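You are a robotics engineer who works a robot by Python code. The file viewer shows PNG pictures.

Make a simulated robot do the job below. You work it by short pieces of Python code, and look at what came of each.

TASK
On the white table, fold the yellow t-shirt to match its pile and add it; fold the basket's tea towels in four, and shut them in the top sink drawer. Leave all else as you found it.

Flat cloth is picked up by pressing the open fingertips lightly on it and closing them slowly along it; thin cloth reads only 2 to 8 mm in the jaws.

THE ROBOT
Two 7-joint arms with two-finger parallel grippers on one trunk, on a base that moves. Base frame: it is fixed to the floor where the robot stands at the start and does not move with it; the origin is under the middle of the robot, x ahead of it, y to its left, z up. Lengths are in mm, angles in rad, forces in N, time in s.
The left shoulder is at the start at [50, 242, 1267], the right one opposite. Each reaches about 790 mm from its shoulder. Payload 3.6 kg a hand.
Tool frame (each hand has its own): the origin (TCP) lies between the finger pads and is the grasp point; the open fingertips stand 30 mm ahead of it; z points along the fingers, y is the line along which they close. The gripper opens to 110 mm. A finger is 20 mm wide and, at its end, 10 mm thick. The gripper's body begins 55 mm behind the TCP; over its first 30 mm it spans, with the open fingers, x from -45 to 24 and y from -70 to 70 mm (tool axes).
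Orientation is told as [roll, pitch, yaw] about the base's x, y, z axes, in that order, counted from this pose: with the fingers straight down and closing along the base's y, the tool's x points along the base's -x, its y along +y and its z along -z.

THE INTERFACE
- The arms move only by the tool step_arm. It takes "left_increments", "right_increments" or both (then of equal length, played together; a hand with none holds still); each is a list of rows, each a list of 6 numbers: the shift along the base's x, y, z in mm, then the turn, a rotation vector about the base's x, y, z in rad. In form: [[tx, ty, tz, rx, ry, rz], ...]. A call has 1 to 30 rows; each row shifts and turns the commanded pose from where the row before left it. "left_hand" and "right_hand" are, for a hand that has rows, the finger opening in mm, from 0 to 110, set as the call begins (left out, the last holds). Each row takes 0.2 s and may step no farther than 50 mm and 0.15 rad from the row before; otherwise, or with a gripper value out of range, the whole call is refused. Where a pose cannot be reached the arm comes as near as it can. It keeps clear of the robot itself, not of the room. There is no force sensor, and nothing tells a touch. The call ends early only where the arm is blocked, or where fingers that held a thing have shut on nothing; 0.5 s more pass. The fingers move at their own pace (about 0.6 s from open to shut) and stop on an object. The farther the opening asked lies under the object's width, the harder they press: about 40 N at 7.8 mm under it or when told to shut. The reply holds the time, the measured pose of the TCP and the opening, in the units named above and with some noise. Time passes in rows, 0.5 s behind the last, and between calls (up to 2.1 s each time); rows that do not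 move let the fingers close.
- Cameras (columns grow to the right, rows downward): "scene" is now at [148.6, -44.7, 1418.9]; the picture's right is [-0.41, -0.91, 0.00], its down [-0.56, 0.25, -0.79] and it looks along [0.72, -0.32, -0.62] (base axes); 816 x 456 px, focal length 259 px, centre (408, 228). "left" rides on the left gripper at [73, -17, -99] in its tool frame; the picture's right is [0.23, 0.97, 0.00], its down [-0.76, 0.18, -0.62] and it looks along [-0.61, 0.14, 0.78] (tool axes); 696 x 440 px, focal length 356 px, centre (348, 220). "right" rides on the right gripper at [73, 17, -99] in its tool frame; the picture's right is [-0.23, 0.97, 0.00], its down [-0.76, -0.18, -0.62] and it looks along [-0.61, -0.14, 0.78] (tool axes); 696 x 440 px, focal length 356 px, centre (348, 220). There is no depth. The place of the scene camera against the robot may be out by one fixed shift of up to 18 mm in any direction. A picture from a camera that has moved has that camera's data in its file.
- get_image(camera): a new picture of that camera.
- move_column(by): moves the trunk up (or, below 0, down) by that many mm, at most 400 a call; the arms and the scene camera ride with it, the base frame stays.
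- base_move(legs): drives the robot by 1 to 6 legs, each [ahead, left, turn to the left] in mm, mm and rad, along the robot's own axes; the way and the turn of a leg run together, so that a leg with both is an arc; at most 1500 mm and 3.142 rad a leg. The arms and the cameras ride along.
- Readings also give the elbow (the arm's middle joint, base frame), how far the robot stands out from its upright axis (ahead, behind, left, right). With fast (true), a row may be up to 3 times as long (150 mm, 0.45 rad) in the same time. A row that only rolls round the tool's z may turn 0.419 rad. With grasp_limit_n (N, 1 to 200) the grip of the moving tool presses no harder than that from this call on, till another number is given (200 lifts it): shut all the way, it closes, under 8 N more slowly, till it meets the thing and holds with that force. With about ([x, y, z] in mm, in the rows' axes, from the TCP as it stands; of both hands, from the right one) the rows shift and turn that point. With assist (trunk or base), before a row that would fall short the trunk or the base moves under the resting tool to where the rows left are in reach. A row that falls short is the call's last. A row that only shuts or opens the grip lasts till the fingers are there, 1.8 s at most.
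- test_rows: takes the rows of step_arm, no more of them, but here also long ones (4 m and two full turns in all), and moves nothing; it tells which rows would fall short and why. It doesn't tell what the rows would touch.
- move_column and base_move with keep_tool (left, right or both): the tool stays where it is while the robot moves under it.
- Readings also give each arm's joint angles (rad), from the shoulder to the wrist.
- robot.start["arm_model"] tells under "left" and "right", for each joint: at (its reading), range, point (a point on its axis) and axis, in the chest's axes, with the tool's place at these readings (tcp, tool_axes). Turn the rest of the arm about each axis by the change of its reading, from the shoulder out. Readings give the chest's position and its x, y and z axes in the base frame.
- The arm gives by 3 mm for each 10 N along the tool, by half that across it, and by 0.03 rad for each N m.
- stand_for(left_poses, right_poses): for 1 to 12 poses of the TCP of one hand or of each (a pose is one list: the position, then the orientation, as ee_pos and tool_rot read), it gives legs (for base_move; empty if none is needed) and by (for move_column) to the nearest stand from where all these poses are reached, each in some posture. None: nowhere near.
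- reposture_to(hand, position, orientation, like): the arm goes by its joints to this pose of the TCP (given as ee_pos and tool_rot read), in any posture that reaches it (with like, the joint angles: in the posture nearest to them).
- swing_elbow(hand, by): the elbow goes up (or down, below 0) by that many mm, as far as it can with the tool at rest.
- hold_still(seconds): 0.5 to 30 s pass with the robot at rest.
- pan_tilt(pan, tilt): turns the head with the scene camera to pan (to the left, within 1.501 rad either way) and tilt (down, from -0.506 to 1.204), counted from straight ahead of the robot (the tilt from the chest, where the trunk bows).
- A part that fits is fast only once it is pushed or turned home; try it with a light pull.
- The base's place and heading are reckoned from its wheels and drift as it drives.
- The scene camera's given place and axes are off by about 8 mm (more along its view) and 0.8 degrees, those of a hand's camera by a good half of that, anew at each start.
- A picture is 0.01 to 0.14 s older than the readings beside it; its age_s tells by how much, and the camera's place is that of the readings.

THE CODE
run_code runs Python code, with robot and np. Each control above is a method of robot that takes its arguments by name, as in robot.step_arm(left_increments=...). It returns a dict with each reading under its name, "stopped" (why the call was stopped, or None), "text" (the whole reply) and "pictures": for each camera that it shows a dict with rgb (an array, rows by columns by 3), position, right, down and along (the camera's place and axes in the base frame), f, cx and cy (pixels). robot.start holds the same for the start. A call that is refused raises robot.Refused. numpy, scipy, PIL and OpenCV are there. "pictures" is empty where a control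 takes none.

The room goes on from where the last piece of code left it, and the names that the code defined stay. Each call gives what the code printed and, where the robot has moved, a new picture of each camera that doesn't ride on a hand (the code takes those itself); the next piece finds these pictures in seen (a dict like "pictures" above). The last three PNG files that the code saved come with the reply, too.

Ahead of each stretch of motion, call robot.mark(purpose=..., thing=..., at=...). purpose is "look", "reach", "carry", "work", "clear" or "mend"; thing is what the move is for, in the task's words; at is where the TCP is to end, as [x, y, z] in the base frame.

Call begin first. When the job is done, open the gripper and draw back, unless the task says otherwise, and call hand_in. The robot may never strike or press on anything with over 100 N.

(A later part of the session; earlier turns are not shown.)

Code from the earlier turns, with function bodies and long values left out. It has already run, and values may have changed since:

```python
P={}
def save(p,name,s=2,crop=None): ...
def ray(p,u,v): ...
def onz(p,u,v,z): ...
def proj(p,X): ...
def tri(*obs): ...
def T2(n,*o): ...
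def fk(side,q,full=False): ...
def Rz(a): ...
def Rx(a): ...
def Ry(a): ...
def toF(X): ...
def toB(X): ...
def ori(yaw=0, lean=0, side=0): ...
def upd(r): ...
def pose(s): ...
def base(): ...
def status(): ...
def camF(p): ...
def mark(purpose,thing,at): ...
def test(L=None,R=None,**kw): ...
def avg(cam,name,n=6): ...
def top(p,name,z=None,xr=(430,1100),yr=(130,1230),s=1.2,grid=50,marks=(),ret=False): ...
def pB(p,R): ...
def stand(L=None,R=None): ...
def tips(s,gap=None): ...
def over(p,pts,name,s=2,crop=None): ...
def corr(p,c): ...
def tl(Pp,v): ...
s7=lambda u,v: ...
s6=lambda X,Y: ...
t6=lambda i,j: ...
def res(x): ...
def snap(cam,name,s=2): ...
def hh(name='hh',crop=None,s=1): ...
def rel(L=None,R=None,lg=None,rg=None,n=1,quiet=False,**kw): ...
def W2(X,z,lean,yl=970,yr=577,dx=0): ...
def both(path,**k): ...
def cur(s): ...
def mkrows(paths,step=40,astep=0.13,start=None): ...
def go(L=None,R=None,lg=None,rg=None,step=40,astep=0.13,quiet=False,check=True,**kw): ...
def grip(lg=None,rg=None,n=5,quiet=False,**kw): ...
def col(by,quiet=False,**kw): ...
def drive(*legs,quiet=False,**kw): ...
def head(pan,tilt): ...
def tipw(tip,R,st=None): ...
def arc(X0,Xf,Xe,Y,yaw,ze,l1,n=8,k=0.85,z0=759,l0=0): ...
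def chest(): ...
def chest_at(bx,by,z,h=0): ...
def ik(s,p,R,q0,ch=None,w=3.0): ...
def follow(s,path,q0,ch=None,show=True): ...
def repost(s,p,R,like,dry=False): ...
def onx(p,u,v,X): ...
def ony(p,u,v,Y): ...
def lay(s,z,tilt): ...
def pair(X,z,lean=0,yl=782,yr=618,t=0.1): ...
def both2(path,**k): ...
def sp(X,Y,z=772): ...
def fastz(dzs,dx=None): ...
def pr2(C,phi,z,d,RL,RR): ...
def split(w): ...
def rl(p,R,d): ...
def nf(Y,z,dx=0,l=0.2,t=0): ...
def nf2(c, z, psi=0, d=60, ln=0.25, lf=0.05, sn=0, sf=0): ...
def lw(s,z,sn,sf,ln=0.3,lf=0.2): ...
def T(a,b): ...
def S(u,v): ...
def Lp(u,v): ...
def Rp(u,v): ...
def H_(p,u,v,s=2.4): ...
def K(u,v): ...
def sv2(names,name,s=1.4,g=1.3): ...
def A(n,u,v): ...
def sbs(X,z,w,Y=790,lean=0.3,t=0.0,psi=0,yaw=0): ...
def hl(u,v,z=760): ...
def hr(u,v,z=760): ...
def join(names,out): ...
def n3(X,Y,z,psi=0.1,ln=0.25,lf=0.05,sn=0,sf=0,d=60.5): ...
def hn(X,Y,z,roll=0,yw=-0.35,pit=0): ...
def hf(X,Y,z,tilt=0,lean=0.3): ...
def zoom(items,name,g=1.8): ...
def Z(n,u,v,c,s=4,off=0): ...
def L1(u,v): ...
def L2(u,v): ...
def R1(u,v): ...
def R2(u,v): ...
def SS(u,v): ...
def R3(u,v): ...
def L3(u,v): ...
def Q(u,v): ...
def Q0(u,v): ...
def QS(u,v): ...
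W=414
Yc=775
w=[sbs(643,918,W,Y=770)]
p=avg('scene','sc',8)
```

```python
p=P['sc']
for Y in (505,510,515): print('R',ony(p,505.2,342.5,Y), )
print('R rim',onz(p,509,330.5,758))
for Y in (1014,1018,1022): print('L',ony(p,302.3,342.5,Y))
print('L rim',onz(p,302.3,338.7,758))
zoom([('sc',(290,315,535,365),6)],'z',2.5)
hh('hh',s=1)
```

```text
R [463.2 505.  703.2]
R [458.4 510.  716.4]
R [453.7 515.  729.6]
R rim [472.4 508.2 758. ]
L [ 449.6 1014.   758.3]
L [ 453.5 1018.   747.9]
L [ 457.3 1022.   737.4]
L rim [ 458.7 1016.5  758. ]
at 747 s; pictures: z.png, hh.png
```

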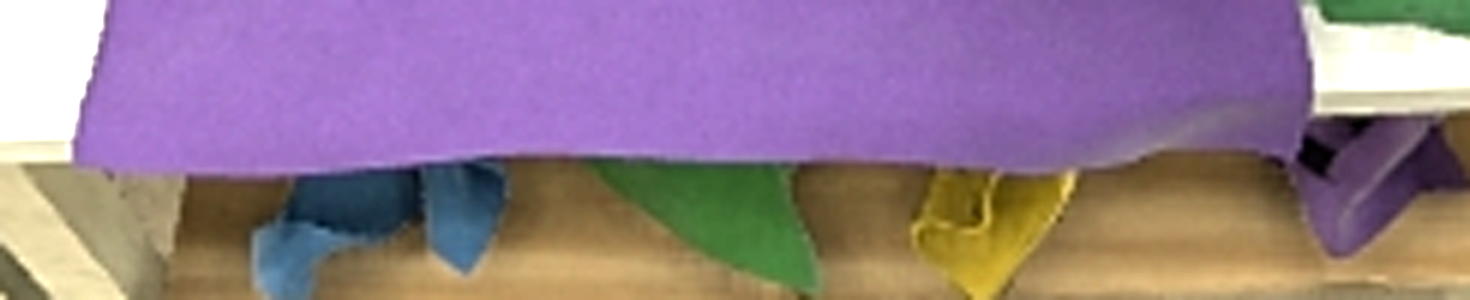

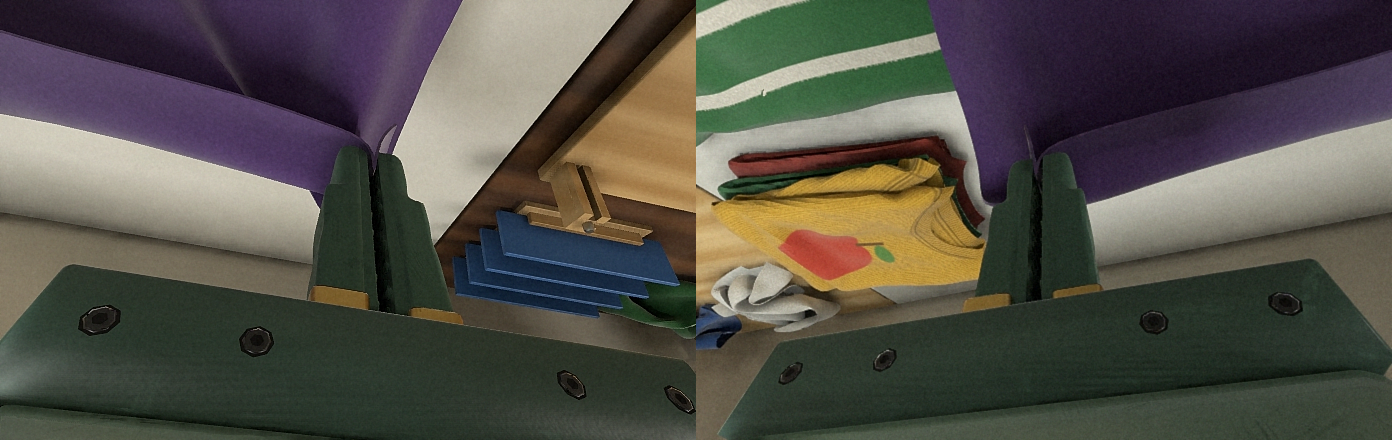

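```python
mark('work','purple tea towel',[460,970,815])
ps=-0.04
w=[sbs(590,885,W,Y=767,psi=ps/2),sbs(525,835,W,Y=764,psi=ps),sbs(478,798,W,Y=763,psi=ps),sbs(460,785,W,Y=763,psi=ps)]
go(**split(w),step=30)
p=avg('scene','sc',4); top(p,'t',758,xr=(400,760),yr=(450,1100),s=2); hh('hh')
```

```text
left [456.7 970.1 814.8] rpy [-0.0, -0.3, -0.04] gap 2.4 elb [ 298.1 1222.7 1100.1] q [0.96, 0.8, -1.62, 1.94, 0.98, -1.4, 1.73]
right [440.3 556.7 814.9] rpy [0.0, -0.3, -0.04] gap 2.6 elb [ 295.3  317.  1129. ] q [1.1, 0.87, -1.81, 1.99, 0.95, -1.31, 1.86]
base [60.457, 778.739, -0.005] chest [  94.   779.5 1256.1] bow 0.093 t 749.3 stopped None
at 750 s; pictures: scene, t.png, hh.png
```

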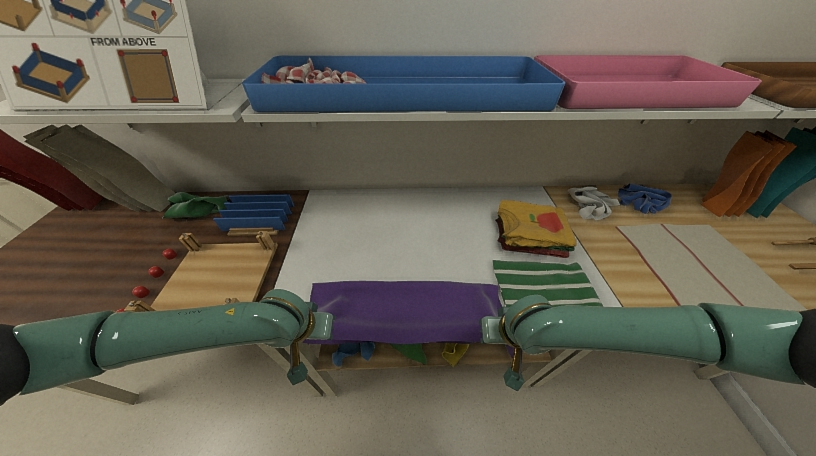

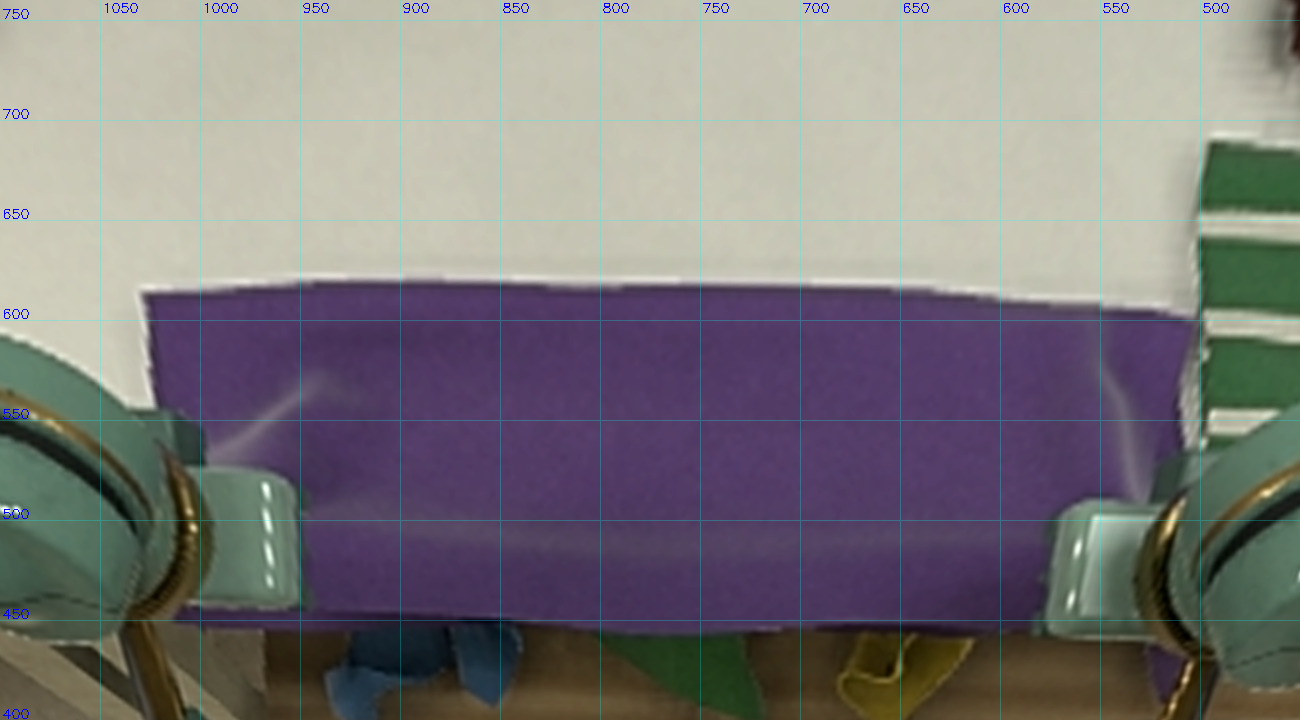

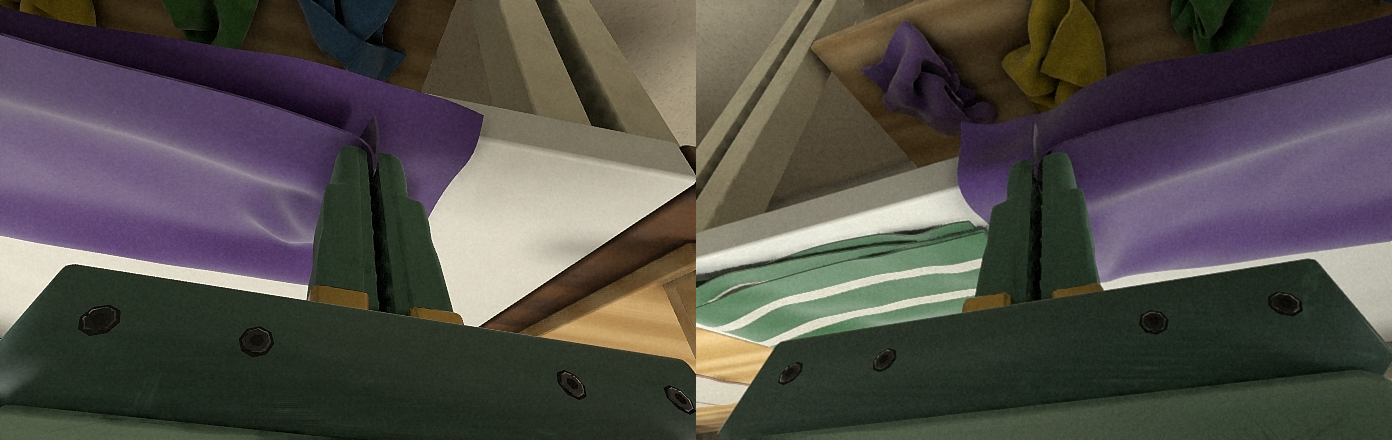

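```python
p=P['sc']
print(tri((P['hl'],484,115),(p,302.3,342.5)))
print(tri((P['hr'],265,123),(p,505.2,342.5)))
print('rim L',onz(P['hl'],478,150,758),onz(P['hl'],690,177,758))
print('rim R',onz(P['hr'],262,187,758),onz(P['hr'],10,253,758))
print('tabs',ony(P['hl'],376,118,972),ony(P['hr'],340,125,555))
```

```text
(array([ 450. , 1014.8,  757. ]), [array([-0.3,  0. ]), array([-0.1,  0. ])])
(array([452.7, 514.3, 732.1]), [array([ 2.4, -1. ]), array([0.6, 0. ])])
rim L [ 467.8 1021.1  758. ] [ 459.6 1121.9  758. ]
rim R [473.  503.1 758. ] [478.4 324.5 758. ]
tabs [462.3 972.  756.7] [446.6 555.  756.5]
at 750 s; pictures: none, as the robot has not moved
```

```python
q=dict(P['sc']); q['position']=np.array(q['position'])+[107,13.5,0]
a=onz(q,324,258,758); b=onz(q,308.7,371.3,758); print(a,b,np.linalg.norm(a-b))
p=avg('scene','sc',8); zoom([('sc',(295,270,520,355),6)],'z',2.6)
avg('left','hl',4);avg('right','hr',4); zoom([('hl',(0,0,520,300),1.4),('hr',(200,0,696,300),1.4)],'z2',1.6)
```

```text
[ 810.1 1028.7  758. ] [493.6 996.8 758. ] 318.1056682347544
at 750 s; pictures: z.png, z2.png
```

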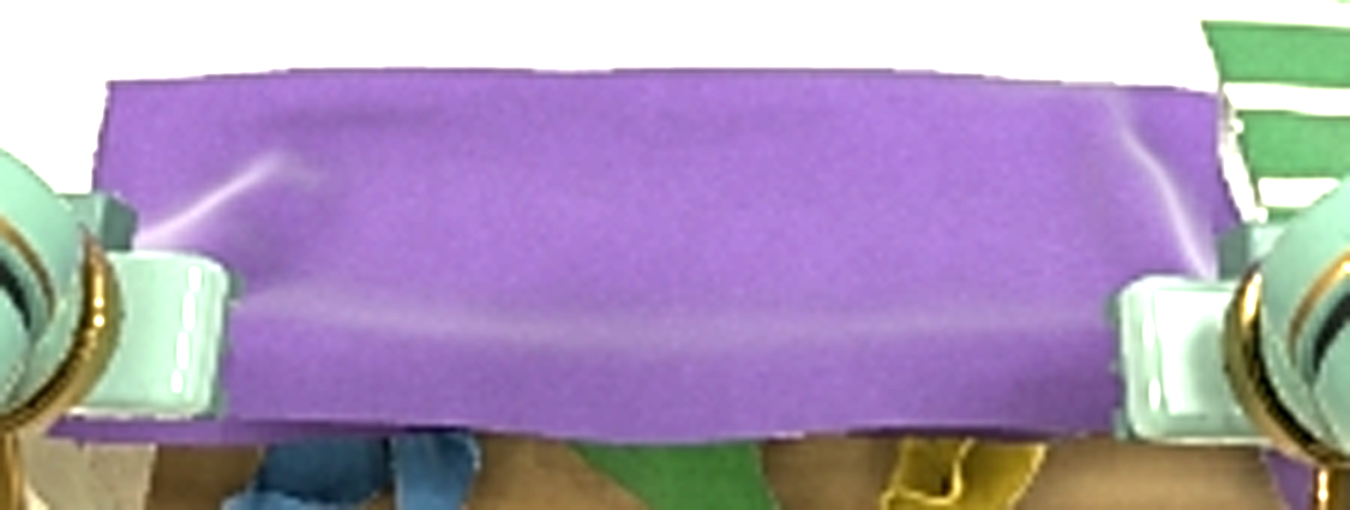

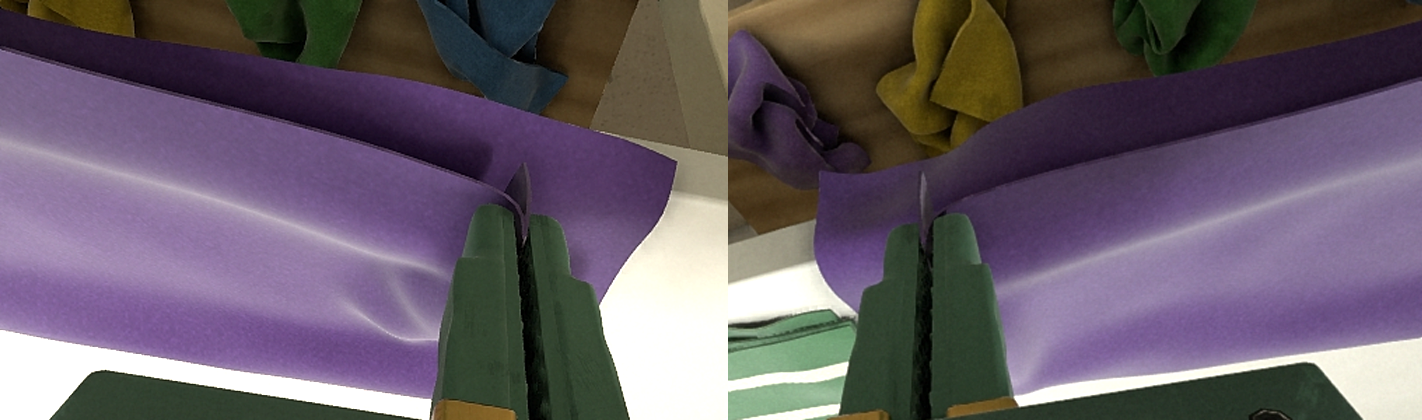

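```python
w=[sbs(456,775,W,Y=764,psi=ps),sbs(456,766,W+4,Y=764,psi=ps)]
go(**split(w),step=15,quiet=True)
mark('clear','purple tea towel',[440,975,850])
grip(44,44,n=3,quiet=True)
w=[sbs(452,810,W+10,Y=764,psi=ps)]
go(**split(w),step=25)
p=avg('scene','sc',4); top(p,'t',760,xr=(400,760),yr=(450,1100),s=2); hh('hh')
```

```text
left [448.4 975.6 839.3] rpy [-0.0, -0.3, -0.04] gap 43.5 elb [ 292.9 1235.  1109.9] q [0.98, 0.85, -1.59, 2.04, 1.03, -1.46, 1.76]
right [432.1 552.1 839.1] rpy [-0.0, -0.3, -0.04] gap 43.5 elb [ 290.8  305.2 1143. ] q [1.14, 0.92, -1.82, 2.09, 0.99, -1.36, 1.88]
base [60.357, 778.729, -0.005] chest [  94.2  779.7 1255.7] bow 0.093 t 753.2 stopped None
at 753 s; pictures: scene, t.png, hh.png
```

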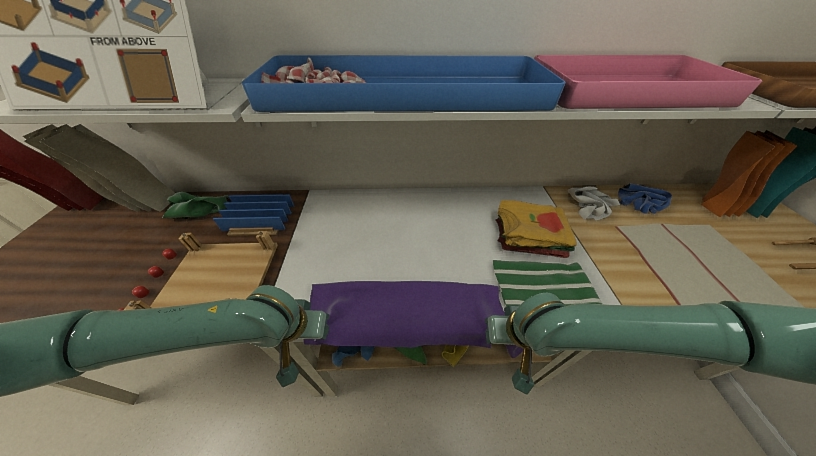

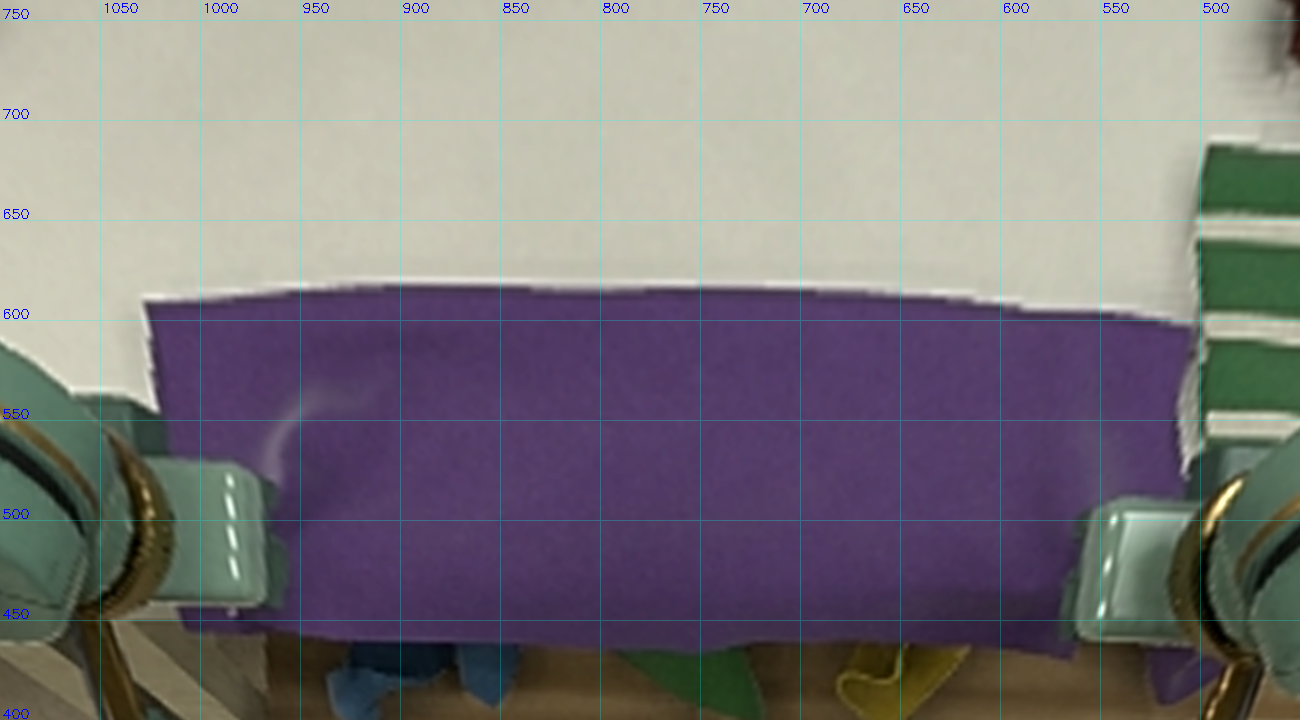

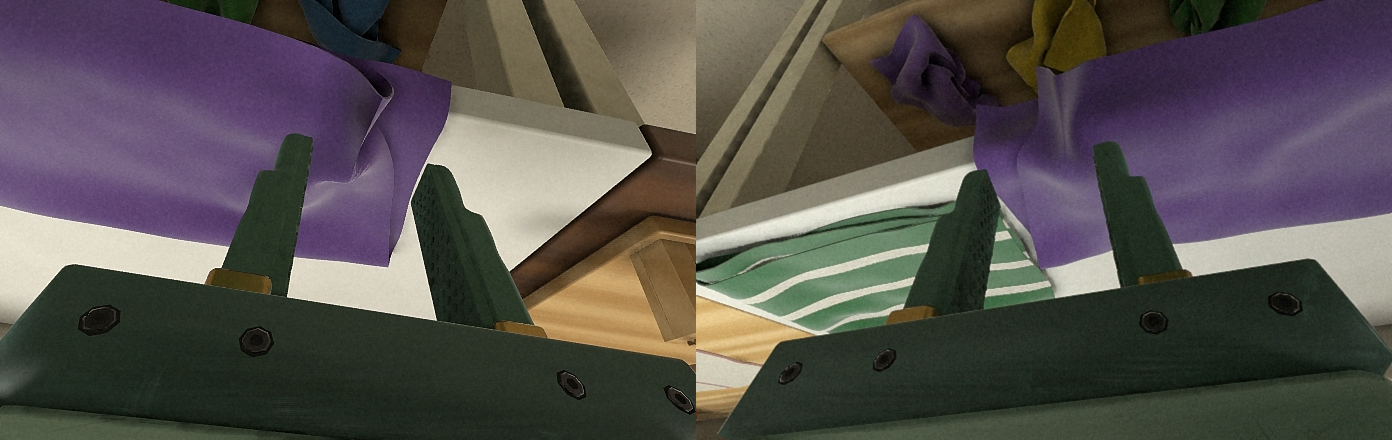

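```python
Y=764
mark('reach','purple tea towel',[430,775,775])
L=[tipw([415,930,812],ori(-0.8,0.75,-0.3)),hn(410,Y+17,756)]
R=[tipw([510,610,835],ori(0,0.3,0)),hf(590,Y-25,835)]
print(test(L,R))
go(L,R,lg=80,rg=52)
p=avg('scene','sc',3); top(p,'t',760,xr=(350,760),yr=(450,1100),s=2); hh('hh')
```

```text
every row is in reach
left [377.6 790.7 757.1] rpy [1.57, 0.01, -1.93] gap 79.6 elb [ 237.4 1053.   967. ] q [0.54, 0.19, -2.07, 1.19, -0.68, -1.8, 1.27]
right [579.  739.  864.6] rpy [0.0, -0.3, -0.0] gap 52.5 elb [ 396.9  491.9 1131.9] q [1.27, 0.23, -1.69, 1.37, 1.33, -1.43, 1.71]
base [60.357, 778.729, -0.005] chest [  94.1  779.7 1255.7] bow 0.093 t 757.4 stopped None
at 757 s; pictures: scene, t.png, hh.png
```

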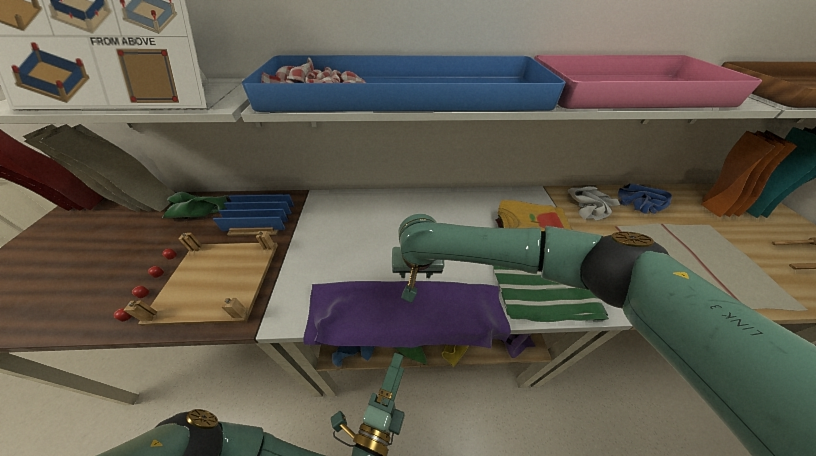

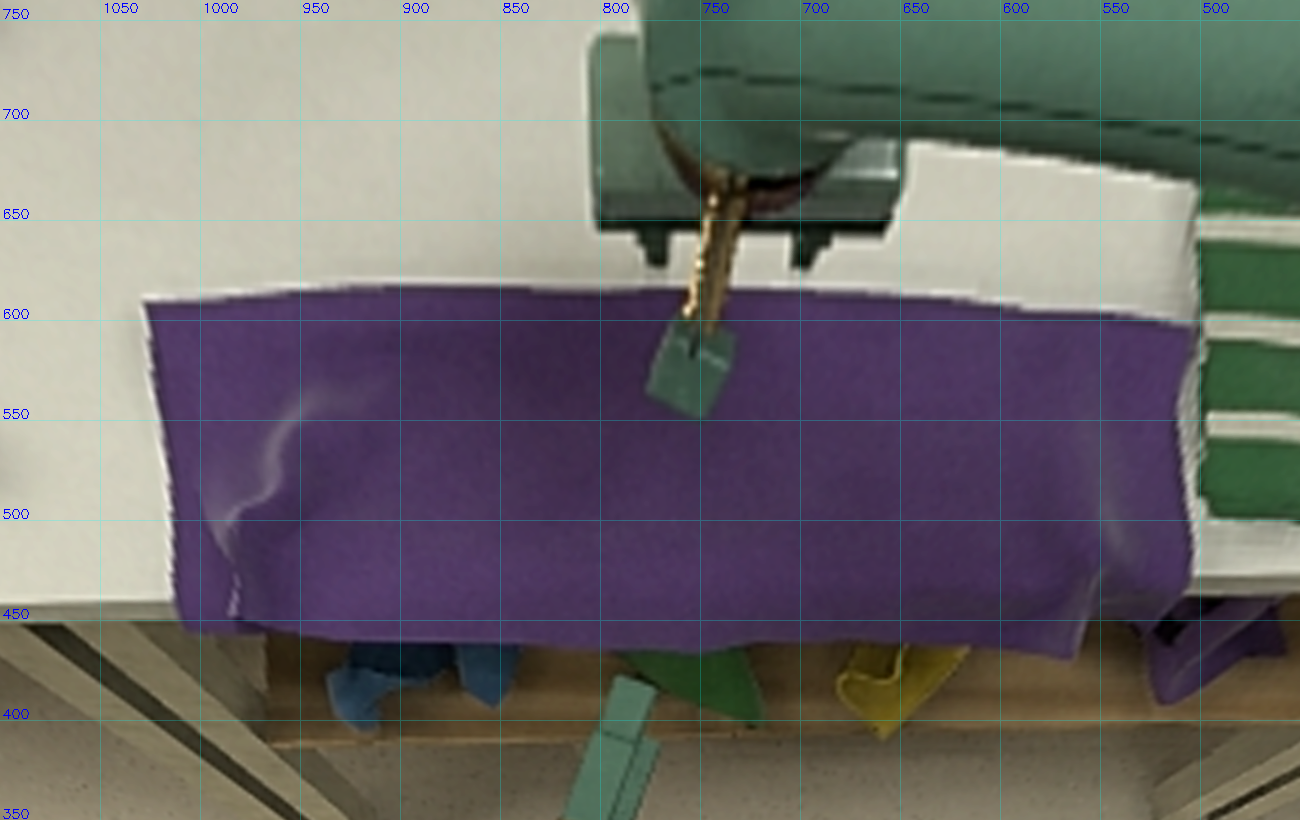

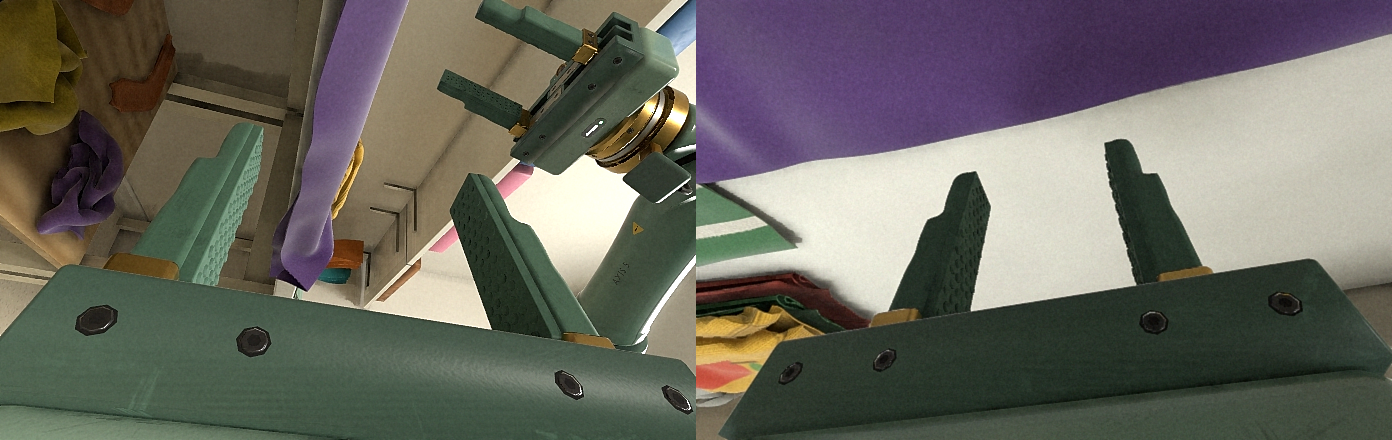

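```python
go([hn(440,Y+8,750),hn(470,Y-2,750),hn(467,Y,761),hn(459,Y+1,768)],None,step=20,quiet=True)
grip(0,None,n=5,grasp_limit_n=35)
hh('hh'); p=avg('scene','sc',3); top(p,'t',760,xr=(350,760),yr=(450,1100),s=2)
```

```text
left [427.  774.8 769.3] rpy [1.57, 0.01, -1.93] gap 2.6 elb [ 263.8 1040.6  978.9] q [0.63, 0.15, -2.06, 1.16, -0.63, -1.7, 1.25]
right [579.1 738.7 864.5] rpy [0.0, -0.3, -0.0] gap 52.5 elb [ 397.   491.7 1133.1] q [1.27, 0.23, -1.69, 1.37, 1.33, -1.42, 1.71]
base [60.457, 778.739, -0.005] chest [  94.   779.7 1256.2] bow 0.093 t 762.2 stopped None
at 762 s; pictures: scene, hh.png, t.png
```

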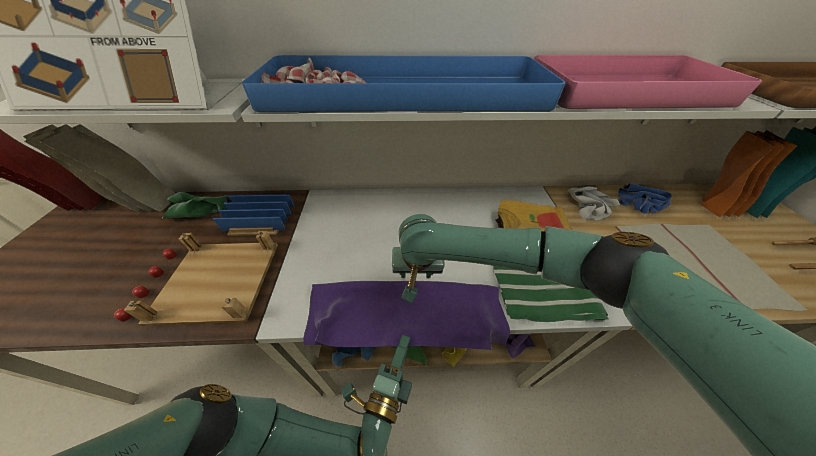

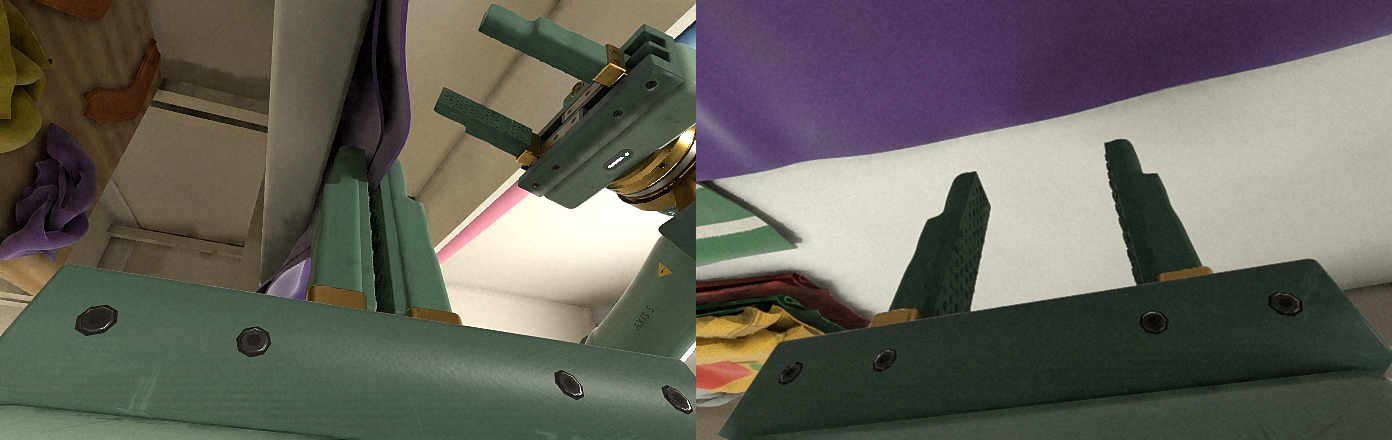

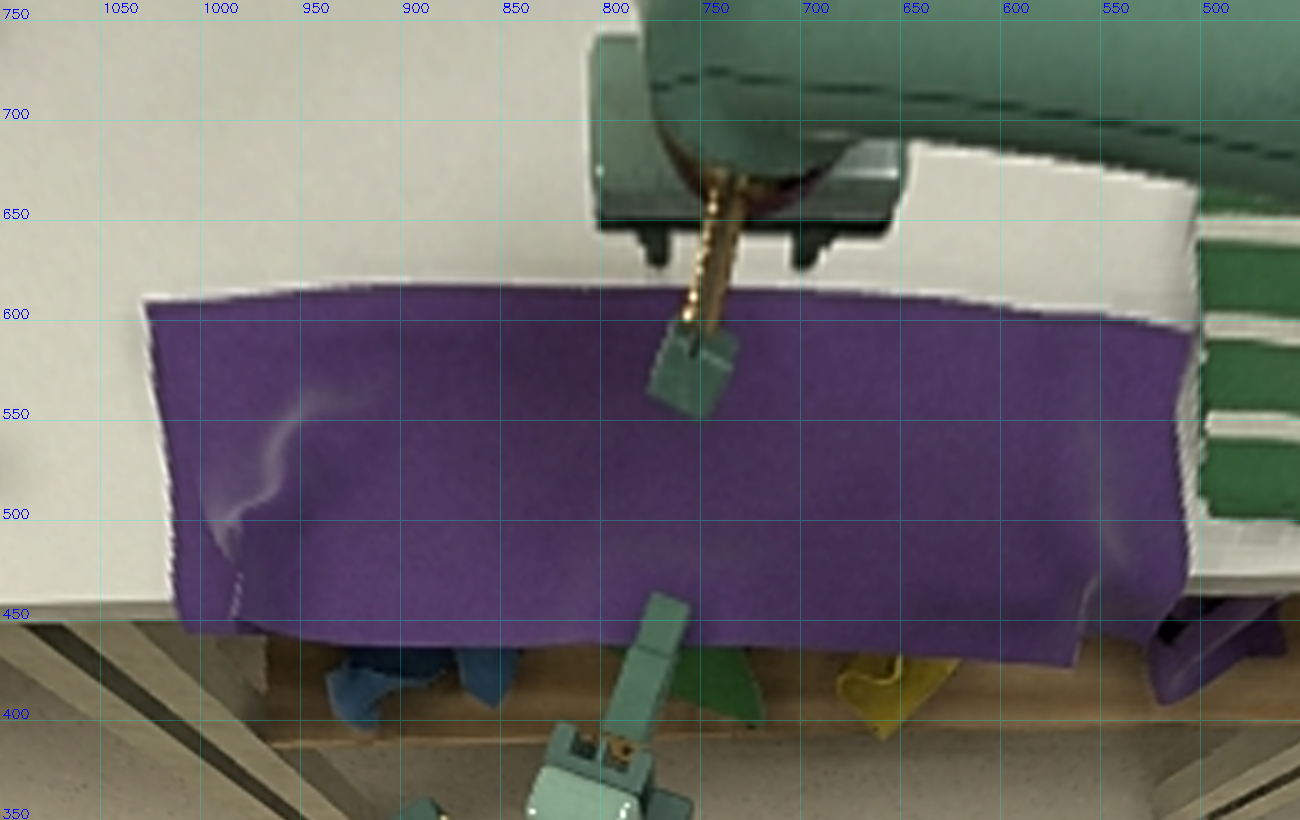

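```python
print([onz(P['hr'],u,v,765).round() for u,v in((460,92),(300,130),(110,161))])
mark('reach','purple tea towel',[580,764,786])
go([hn(460,Y+1,785),hn(461,Y+1,797)],[hf(589,Y,800),hf(589,Y,756)],step=25)
grip(None,0,n=5,grasp_limit_n=35)
hh('hh'); p=avg('scene','sc',3); top(p,'t',760,xr=(350,760),yr=(450,1100),s=2)
```

```text
[array([616., 802., 765.]), array([617., 706., 765.]), array([607., 583., 765.])]
left [428.7 775.3 797.9] rpy [1.57, 0.01, -1.92] gap 2.6 elb [ 274.9 1058.1  987.9] q [0.68, 0.21, -2.04, 1.32, -0.61, -1.72, 1.16]
right [577.9 765.2 790.9] rpy [0.0, -0.31, 0.0] gap 51.5 elb [ 379.4  542.2 1092. ] q [1.13, 0.07, -1.71, 1.07, 1.18, -1.25, 1.59]
base [60.457, 778.739, -0.005] chest [  92.7  779.6 1256.3] bow 0.092 t 763.8 stopped None
left [429.  775.2 798.1] rpy [1.57, 0.01, -1.92] gap 2.6 elb [ 274.9 1058.1  987.9] q [0.68, 0.2, -2.04, 1.33, -0.61, -1.72, 1.15]
right [577.8 764.8 791.4] rpy [0.0, -0.31, 0.0] gap 3.2 elb [ 379.4  541.3 1092.1] q [1.13, 0.08, -1.7, 1.07, 1.19, -1.24, 1.59]
base [60.357, 778.729, -0.005] chest [  92.6  779.5 1256.2] bow 0.092 t 766.7 stopped None
at 767 s; pictures: scene, hh.png, t.png
```

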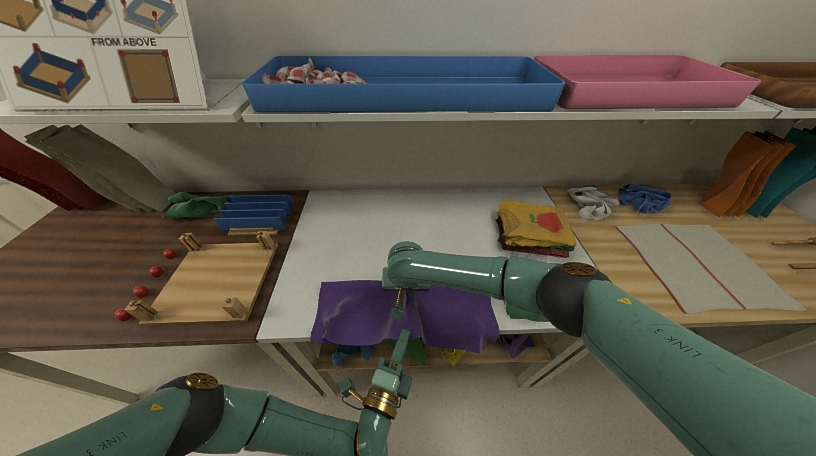

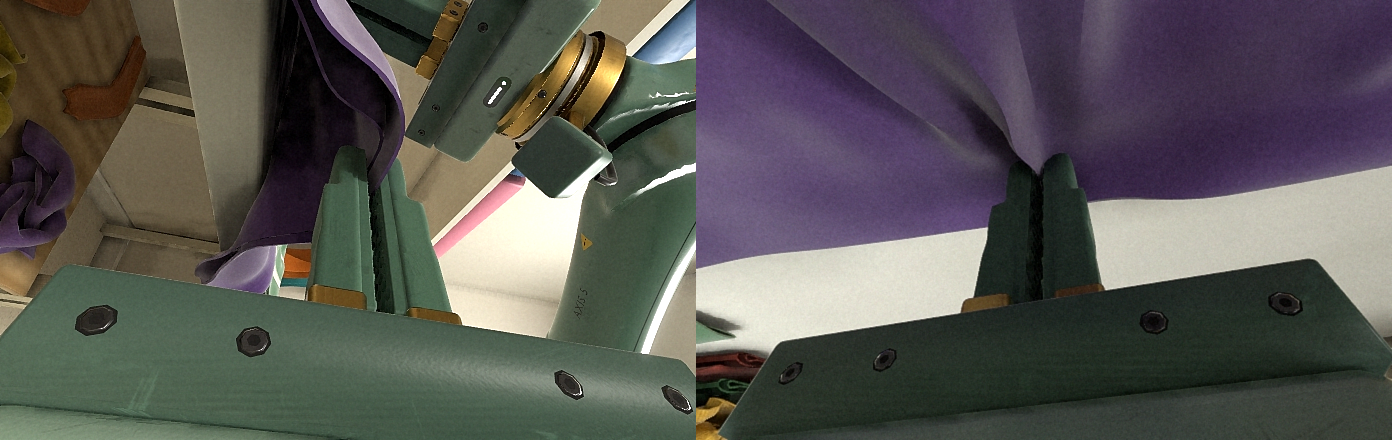

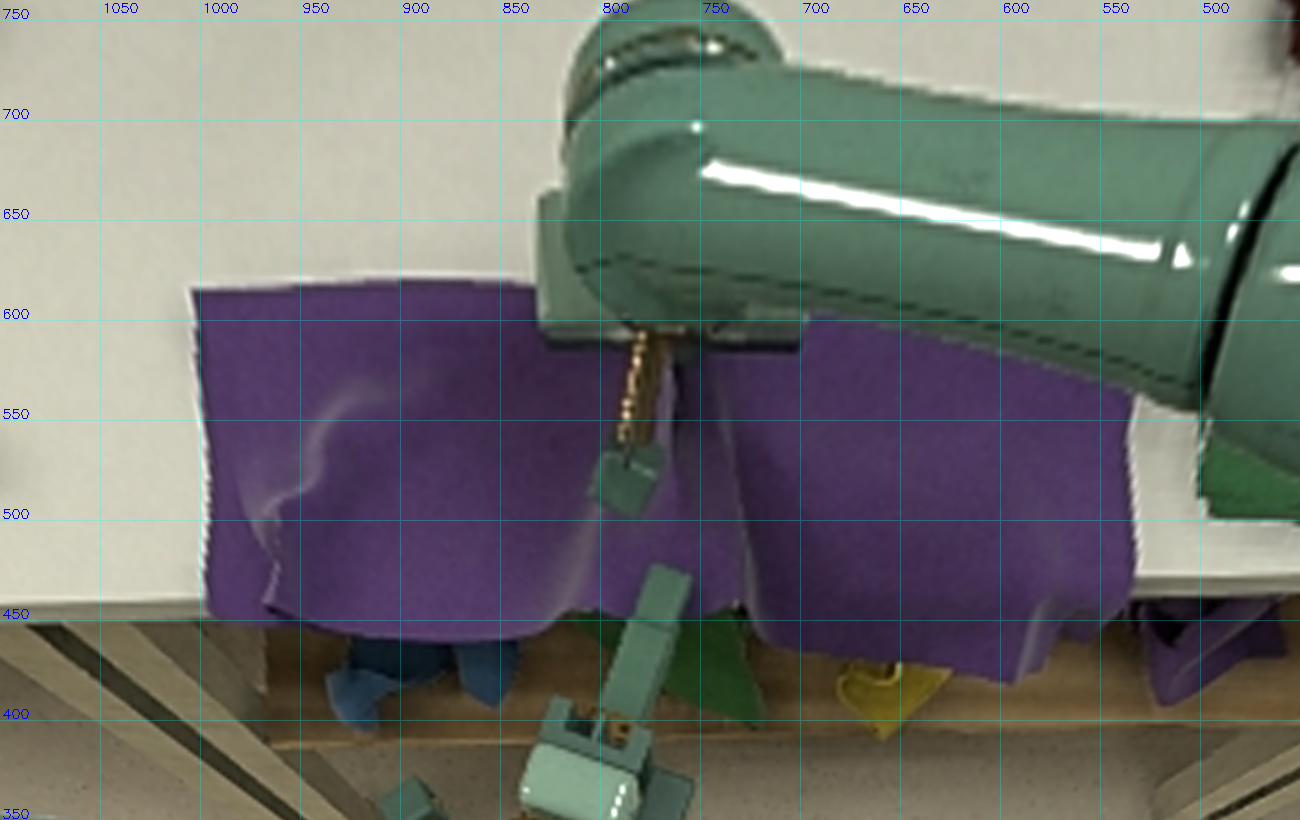

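```python
mark('work','purple tea towel',[445,775,1025])
L=[hn(464,Y,830),hn(476,Y,930),hn(485,Y,1025)]
R=[hf(590,Y,818,0.08),hf(602,Y,930,0.35),hf(611,Y-2,1030,0.55)]
print(test(L,R))
go(L,R,step=35)
hh('hh'); snap('scene','sc',1.5)
```

```text
every row is in reach
left [ 453.4  773.4 1026. ] rpy [1.57, 0.0, -1.92] gap 2.6 elb [ 345.  1117.  1064.1] q [1.0, 0.4, -1.86, 2.17, -0.22, -1.87, 0.64]
right [ 601.6  746.5 1055.7] rpy [0.55, -0.3, -0.0] gap 3.1 elb [ 390.1  407.8 1193. ] q [1.43, 0.51, -1.38, 1.62, 1.73, -1.21, 1.32]
base [60.357, 778.729, -0.005] chest [  94.2  779.5 1255.8] bow 0.094 t 769.0 stopped None
at 771 s; pictures: scene, hh.png, sc.png
```

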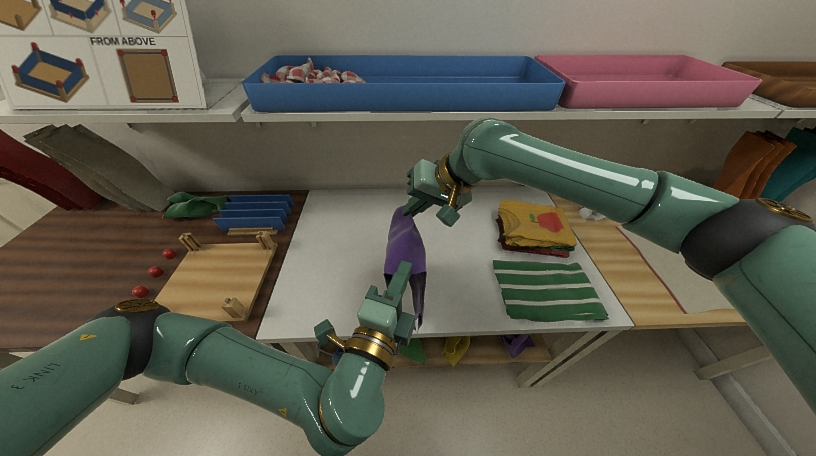

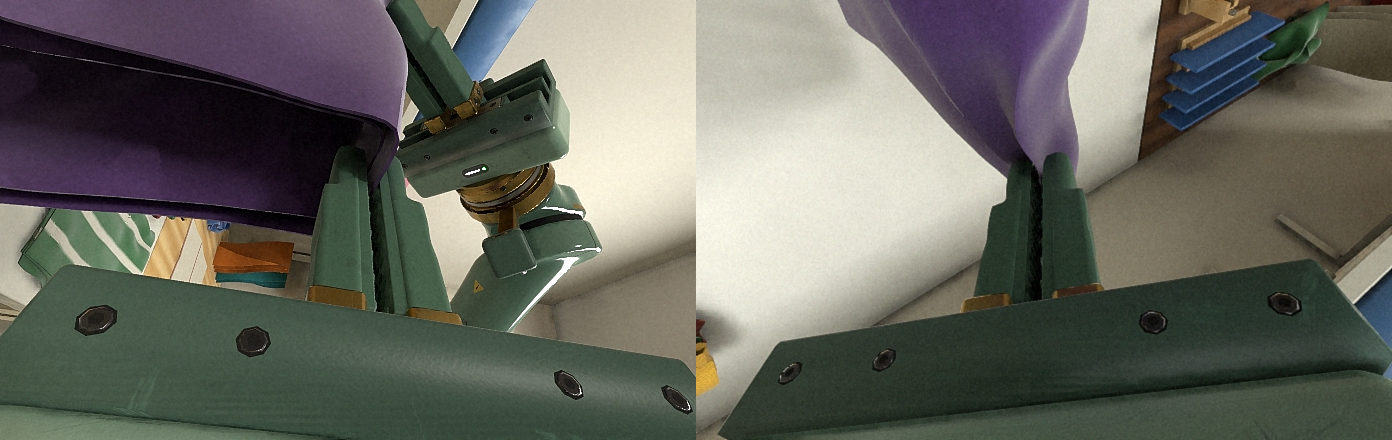

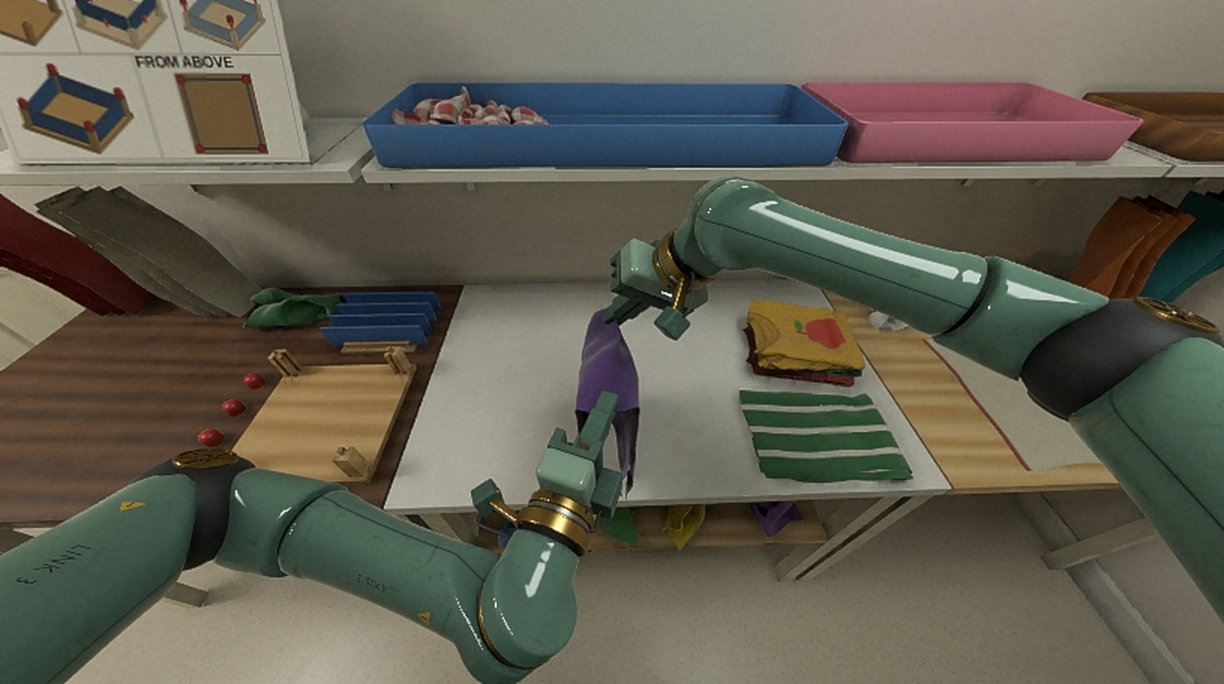

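```python
mark('carry','purple tea towel',[500,535,1045])
go([hn(494,Y+10,1045)],[hf(620,Y+7,1050,0.55)],quiet=True)
drive([39,-245,0],quiet=True)
drive([0,-176,0],keep_tool='both')
p=avg('scene','sc',3); save(p,'sc',1.5); zoom([('sc',(270,180,520,360),4.5)],'z',2.2)
```

```text
left [ 499.9  531.4 1046.2] rpy [1.57, 0.0, -1.92] gap 2.6 elb [ 300.9  857.9 1171. ] q [1.23, 1.09, -2.08, 2.42, -0.56, -1.47, 0.81]
right [ 648.2  502.7 1075.1] rpy [0.55, -0.31, -0.01] gap 3.1 elb [ 454.9  153.2 1212. ] q [1.52, -0.05, -1.41, 1.13, 1.66, -1.22, 1.42]
base [95.463, 350.611, -0.013] chest [ 130.9  353.  1255.3] bow 0.093 t 779.7 stopped None
at 780 s; pictures: scene, sc.png, z.png
```

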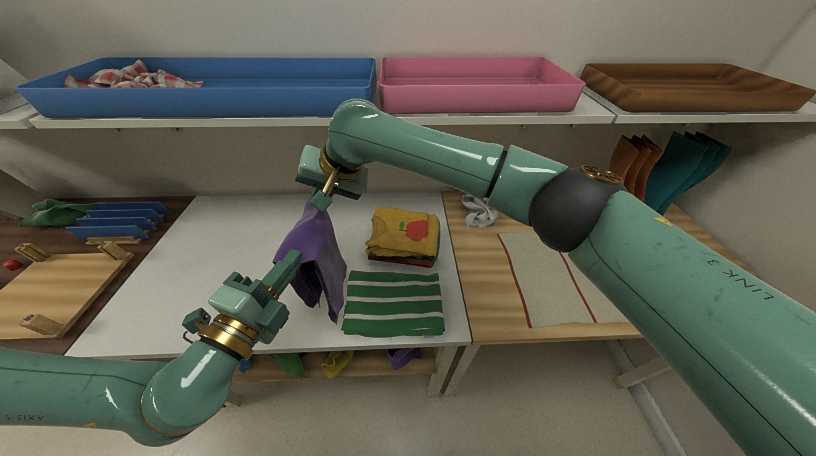

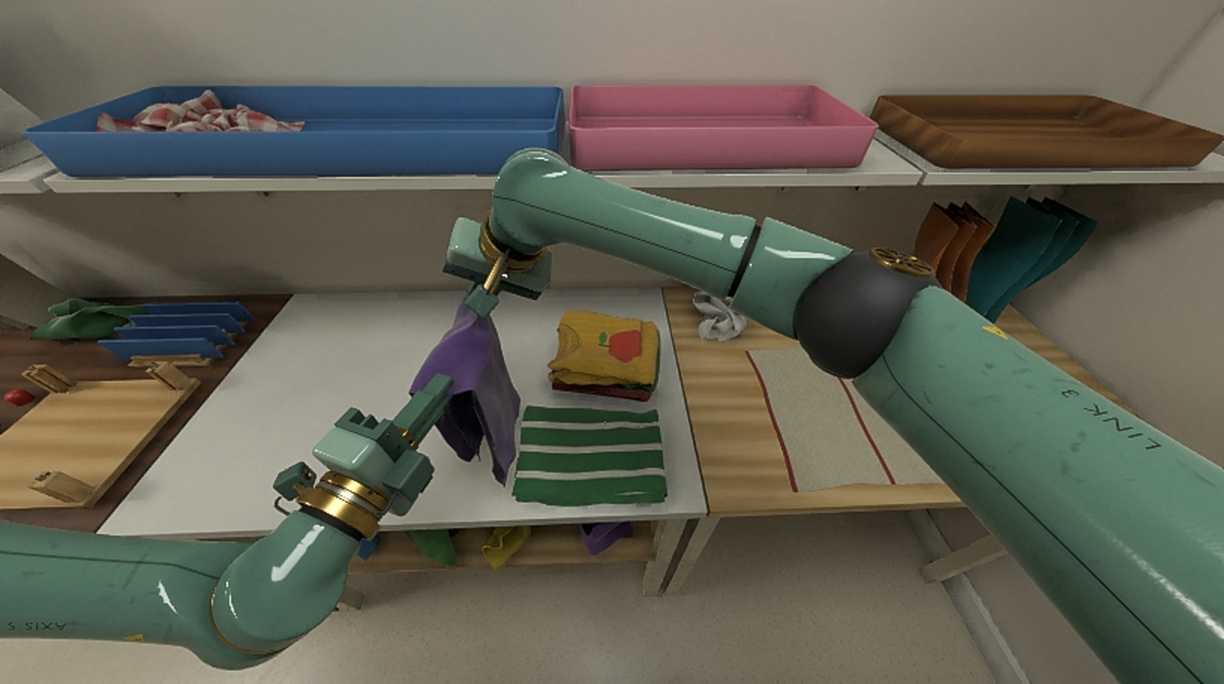

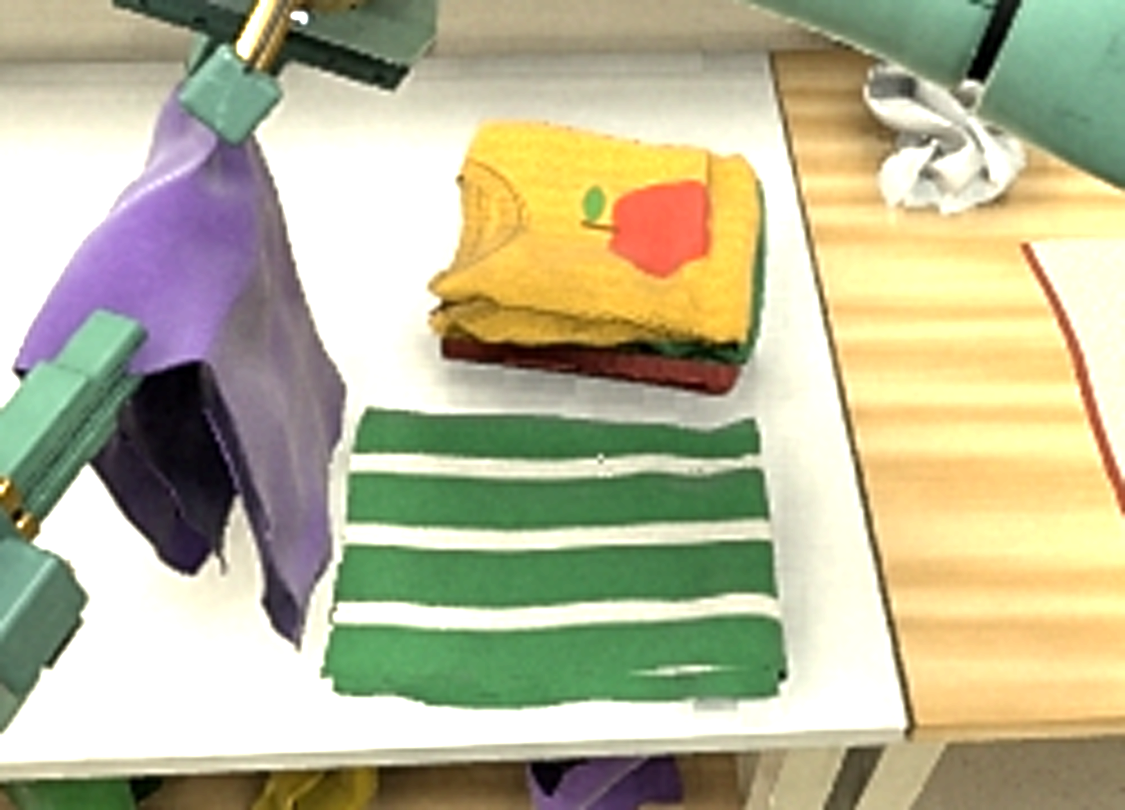

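```python
p=avg('scene','sc',8); zoom([('sc',(280,240,360,335),9)],'z',3.0)
top(p,'t',768,xr=(440,760),yr=(200,640),s=2.5)
avg('left','hl',3); avg('right','hr',3); zoom([('hl',(0,0,696,440),1),('hr',(0,0,696,440),1)],'z2',2.2)
```

```text
at 780 s; pictures: z.png, t.png, z2.png
```

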